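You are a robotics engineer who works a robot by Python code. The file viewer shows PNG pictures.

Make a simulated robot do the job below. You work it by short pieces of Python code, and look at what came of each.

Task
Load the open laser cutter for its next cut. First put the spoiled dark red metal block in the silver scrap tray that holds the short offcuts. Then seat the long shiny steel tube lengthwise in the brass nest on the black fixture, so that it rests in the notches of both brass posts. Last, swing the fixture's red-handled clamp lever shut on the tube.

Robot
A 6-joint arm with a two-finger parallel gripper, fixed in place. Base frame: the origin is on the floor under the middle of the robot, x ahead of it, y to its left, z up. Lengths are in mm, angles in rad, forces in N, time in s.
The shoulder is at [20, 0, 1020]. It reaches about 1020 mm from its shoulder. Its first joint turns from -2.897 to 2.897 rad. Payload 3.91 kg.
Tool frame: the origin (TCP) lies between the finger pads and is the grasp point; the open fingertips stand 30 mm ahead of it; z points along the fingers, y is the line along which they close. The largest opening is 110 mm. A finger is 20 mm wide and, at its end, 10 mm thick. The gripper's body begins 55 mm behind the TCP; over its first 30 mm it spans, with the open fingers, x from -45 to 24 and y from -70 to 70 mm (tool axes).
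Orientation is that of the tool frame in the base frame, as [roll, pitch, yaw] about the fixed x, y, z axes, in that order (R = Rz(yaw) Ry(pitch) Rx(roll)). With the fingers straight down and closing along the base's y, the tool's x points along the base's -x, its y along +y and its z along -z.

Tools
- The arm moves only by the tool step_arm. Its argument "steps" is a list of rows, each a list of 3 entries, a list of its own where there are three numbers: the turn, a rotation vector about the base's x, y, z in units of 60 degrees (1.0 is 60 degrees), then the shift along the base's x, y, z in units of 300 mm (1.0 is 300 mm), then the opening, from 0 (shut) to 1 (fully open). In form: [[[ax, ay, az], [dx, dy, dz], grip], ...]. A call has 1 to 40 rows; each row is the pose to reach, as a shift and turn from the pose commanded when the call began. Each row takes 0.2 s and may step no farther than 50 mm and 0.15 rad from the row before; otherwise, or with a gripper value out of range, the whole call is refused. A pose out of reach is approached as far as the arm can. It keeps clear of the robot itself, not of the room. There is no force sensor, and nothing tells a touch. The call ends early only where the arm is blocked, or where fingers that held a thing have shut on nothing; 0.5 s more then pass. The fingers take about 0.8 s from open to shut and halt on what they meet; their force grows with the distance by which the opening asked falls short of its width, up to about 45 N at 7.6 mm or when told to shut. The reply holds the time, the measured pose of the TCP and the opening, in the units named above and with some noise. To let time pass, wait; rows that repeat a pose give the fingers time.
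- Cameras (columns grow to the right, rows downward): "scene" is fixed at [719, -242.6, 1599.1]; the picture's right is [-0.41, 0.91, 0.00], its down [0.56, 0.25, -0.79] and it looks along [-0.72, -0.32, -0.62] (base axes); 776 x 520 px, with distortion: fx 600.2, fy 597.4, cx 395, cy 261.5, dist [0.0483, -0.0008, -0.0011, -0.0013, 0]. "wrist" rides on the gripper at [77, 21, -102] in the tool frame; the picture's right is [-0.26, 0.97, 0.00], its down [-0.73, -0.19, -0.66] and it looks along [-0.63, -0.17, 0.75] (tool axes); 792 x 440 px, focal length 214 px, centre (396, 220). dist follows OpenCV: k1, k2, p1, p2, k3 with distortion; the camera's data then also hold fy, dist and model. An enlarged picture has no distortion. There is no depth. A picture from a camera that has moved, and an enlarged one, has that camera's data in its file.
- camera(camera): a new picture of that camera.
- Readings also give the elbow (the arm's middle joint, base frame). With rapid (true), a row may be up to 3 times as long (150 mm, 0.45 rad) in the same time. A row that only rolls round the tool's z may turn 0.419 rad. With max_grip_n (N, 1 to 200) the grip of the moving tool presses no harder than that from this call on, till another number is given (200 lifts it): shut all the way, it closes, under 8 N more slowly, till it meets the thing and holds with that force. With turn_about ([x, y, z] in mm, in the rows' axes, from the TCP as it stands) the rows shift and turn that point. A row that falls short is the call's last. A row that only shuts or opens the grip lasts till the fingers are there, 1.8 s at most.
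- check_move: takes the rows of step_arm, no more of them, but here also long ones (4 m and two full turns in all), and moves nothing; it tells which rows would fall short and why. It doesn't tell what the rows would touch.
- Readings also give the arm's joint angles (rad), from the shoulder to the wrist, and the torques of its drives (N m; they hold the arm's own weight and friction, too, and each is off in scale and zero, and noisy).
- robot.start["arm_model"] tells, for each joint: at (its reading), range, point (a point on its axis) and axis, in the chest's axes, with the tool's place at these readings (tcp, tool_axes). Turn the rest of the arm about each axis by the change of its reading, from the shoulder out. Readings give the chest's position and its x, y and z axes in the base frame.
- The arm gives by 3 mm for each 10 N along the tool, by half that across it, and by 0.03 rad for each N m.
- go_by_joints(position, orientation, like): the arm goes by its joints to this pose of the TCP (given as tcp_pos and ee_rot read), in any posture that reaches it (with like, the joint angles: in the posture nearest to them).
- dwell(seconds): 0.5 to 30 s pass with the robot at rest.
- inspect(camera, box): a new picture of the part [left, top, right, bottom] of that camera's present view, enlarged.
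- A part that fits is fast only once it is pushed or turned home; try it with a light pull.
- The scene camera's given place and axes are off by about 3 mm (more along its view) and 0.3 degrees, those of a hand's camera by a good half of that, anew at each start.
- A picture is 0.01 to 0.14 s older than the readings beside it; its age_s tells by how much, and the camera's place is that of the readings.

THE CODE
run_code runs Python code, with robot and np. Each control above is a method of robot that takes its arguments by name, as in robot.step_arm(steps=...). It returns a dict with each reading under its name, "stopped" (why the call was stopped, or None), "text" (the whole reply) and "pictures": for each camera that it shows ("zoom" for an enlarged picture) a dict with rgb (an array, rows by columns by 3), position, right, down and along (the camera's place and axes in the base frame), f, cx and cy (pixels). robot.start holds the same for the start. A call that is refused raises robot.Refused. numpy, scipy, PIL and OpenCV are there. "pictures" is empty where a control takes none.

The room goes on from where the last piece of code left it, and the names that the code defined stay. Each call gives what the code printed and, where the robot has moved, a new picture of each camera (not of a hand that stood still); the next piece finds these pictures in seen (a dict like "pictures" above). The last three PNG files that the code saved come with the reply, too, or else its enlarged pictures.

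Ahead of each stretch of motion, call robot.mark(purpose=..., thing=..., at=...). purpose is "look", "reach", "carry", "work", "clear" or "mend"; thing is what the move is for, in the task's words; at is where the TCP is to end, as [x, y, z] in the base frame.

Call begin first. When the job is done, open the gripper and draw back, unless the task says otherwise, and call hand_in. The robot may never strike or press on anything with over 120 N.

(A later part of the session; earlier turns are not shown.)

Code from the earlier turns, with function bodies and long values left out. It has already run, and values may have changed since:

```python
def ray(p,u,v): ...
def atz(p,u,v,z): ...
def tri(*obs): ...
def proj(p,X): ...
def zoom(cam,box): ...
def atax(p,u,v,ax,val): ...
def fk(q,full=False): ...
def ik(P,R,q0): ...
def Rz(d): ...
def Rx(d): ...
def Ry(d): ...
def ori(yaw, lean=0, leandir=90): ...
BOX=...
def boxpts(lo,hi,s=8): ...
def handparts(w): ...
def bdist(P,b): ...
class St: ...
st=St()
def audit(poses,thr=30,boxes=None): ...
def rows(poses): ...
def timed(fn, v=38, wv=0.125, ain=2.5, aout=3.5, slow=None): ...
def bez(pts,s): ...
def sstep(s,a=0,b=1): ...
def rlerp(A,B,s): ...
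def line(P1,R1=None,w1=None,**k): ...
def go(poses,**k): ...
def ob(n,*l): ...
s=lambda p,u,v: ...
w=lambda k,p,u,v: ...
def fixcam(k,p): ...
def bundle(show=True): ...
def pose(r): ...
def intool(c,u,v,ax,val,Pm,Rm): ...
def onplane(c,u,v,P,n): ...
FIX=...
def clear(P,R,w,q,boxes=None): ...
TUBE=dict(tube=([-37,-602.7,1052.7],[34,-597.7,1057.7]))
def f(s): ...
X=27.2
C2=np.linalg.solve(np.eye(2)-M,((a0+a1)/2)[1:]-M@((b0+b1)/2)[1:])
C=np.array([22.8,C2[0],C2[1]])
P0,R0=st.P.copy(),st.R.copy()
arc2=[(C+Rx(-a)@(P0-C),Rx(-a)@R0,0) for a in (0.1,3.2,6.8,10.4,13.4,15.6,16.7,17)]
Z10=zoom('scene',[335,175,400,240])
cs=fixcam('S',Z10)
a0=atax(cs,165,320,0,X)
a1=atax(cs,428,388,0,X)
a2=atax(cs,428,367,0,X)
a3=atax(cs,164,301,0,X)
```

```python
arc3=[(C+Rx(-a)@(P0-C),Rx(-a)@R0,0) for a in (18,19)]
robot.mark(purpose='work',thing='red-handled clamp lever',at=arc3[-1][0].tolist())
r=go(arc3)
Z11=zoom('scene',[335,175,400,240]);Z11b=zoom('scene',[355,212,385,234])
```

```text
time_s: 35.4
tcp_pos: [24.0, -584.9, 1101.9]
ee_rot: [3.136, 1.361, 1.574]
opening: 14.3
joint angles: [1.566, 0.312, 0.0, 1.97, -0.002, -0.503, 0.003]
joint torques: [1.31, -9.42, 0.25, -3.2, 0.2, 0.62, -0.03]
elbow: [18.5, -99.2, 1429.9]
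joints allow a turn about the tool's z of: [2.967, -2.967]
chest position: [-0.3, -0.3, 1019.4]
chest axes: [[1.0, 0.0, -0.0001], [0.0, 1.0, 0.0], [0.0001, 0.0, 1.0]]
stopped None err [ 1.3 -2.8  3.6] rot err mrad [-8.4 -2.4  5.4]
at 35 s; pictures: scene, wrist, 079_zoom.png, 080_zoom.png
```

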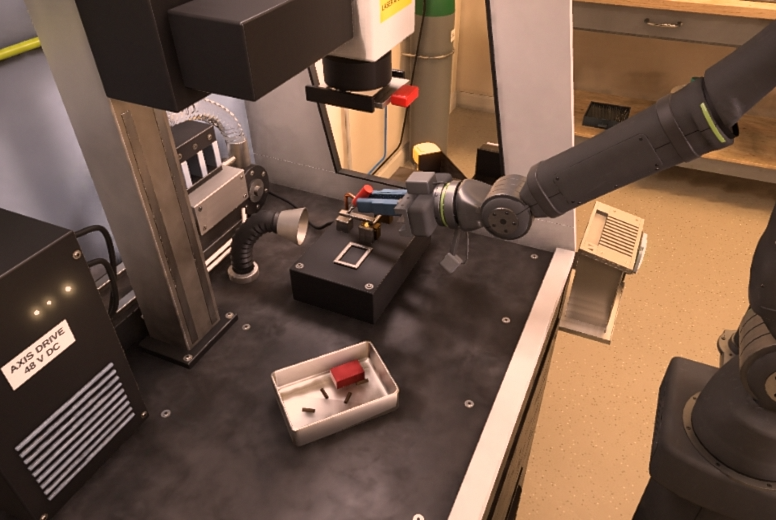

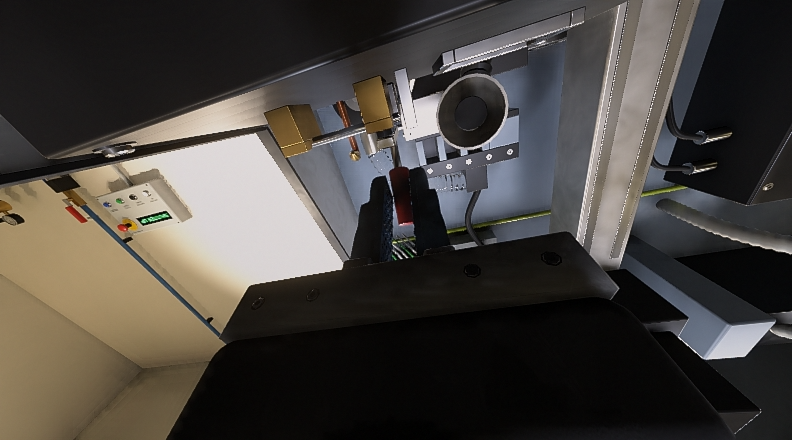

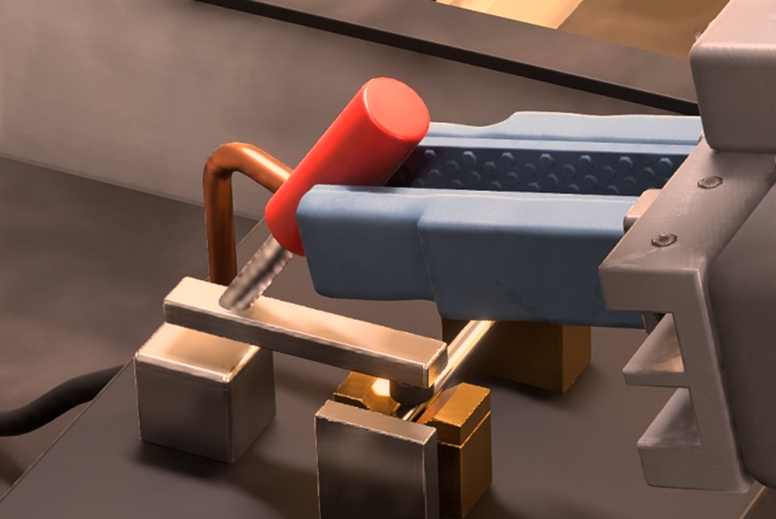

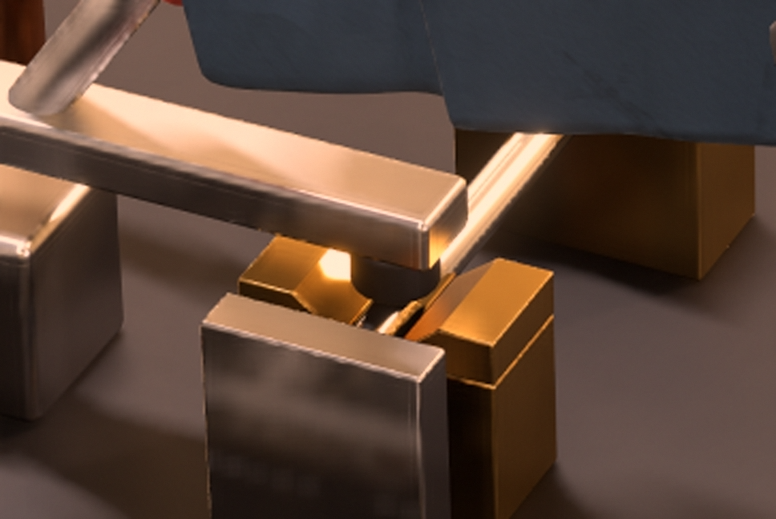

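```python
P0,R0=st.P.copy(),st.R.copy()
Pe=P0-R0[:,2]*115+[0,0,30]
tr=timed(lambda s:(P0+(Pe-P0)*s,R0,34+76*sstep(s,0.15,0.8)),v=26,ain=3,aout=3.5)
audit(tr,30,{**BOX,**FIX,**TUBE})
t=robot.check_move(steps=rows(tr))['text'];print(t);assert 'every row is in reach' in t
robot.mark(purpose='clear',thing='red-handled clamp lever',at=Pe.tolist())
r=go([(P0,R0,34)]+tr)
Z12=zoom('scene',[335,175,405,245]);W12=zoom('wrist',[335,70,445,170]);Z12t=zoom('scene',[260,330,410,455])
```

```text
9 rows; [((16.0, 0), ('fing', 'noz')), ((21.9, 0), ('fing', 'stop')), ((25.6, 0), ('fing', 'tube')), ((27.1, 0), ('fing', 'postB')), ((29.1, 0), ('fing', 'postA'))]
q end [1.56, -0.05, 0.0, 2.19, 0.01, -0.35, -0.01] min [1.56, -0.05, 0.0, 1.98, 0.01, -0.5, -0.01] max [1.57, 0.31, 0.0, 2.19, 0.01, -0.35, -0.01] dq [0.0, 0.07, 0.0, 0.04, 0.01, 0.03, 0.01]
every row is in reach
time_s: 38.1
tcp_pos: [22.5, -469.9, 1152.7]
ee_rot: [-3.129, 1.355, 1.59]
opening: 109.9
joint angles: [1.566, -0.049, 0.0, 2.192, -0.003, -0.354, 0.0]
joint torques: [-0.29, -5.14, 0.23, -9.95, -0.09, -1.1, -0.03]
elbow: [17.1, 51.0, 1437.1]
joints allow a turn about the tool's z of: [2.967, -2.967]
chest position: [-0.4, -0.3, 1019.4]
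chest axes: [[1.0, 0.0, 0.0], [0.0, 1.0, 0.0], [0.0, 0.0, 1.0]]
stopped None err [ 0.1 -0.1 -0.4] rot err mrad [-2.4  1.5  3.6]
at 38 s; pictures: scene, wrist, 084_zoom.png, 085_zoom.png, 086_zoom.png
```

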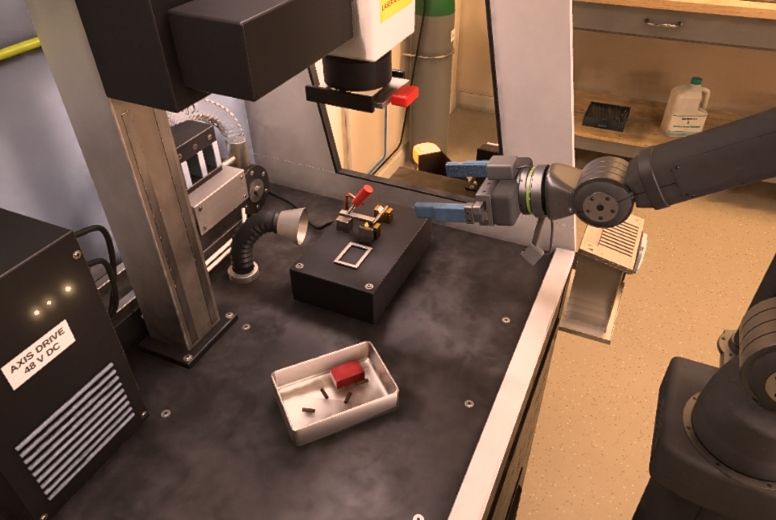

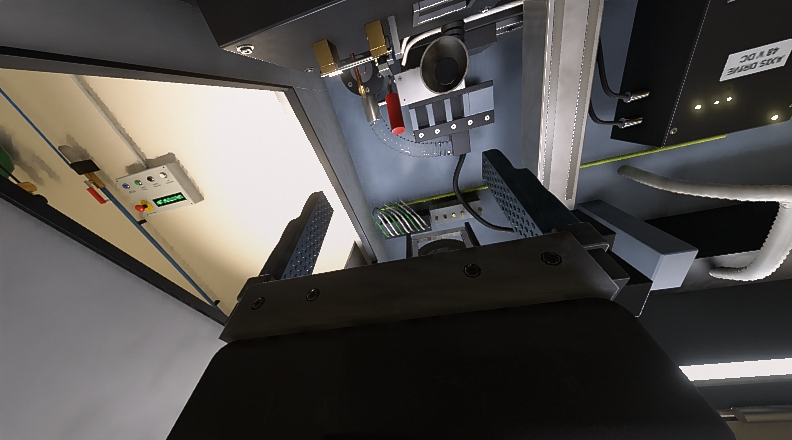

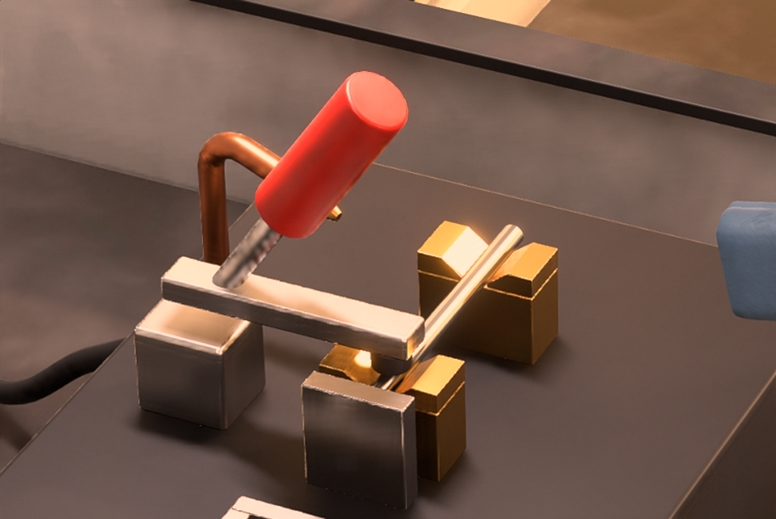

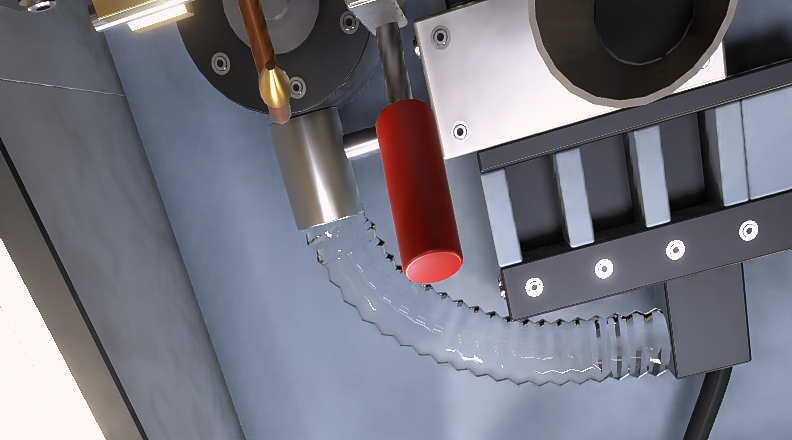

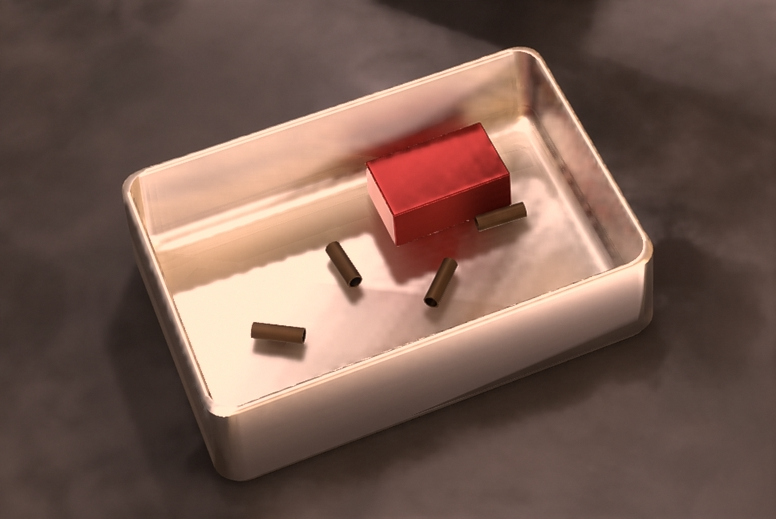

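```python
cs=fixcam('S',Z12)
a0=atax(cs,162,297,0,X);a1=atax(cs,406,360,0,X);print('arm angle',np.degrees(np.arctan2(*(a1-a0)[[2,1]])))
print('far tube end',atax(cs,514,233,0,-36.5))
W13=zoom('wrist',[300,10,420,100])
```

```text
arm angle -0.00019684093690092597
far tube end [ -36.5 -598.8 1055.4]
at 38 s; pictures: 088_zoom.png
```

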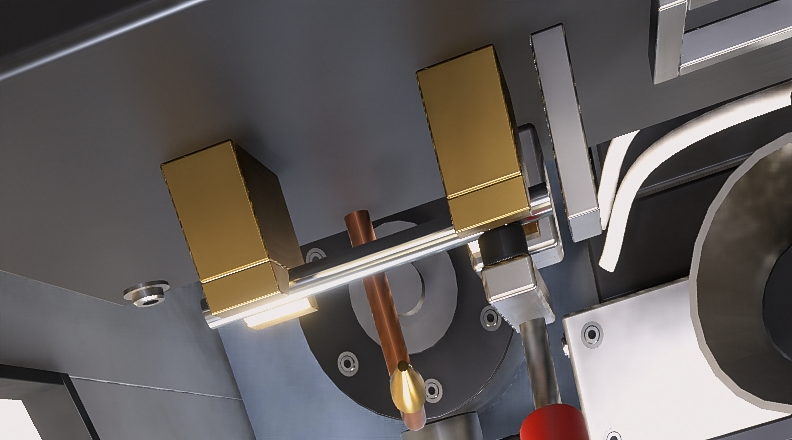

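Request:
hand_in()

```text
Handed in.
```

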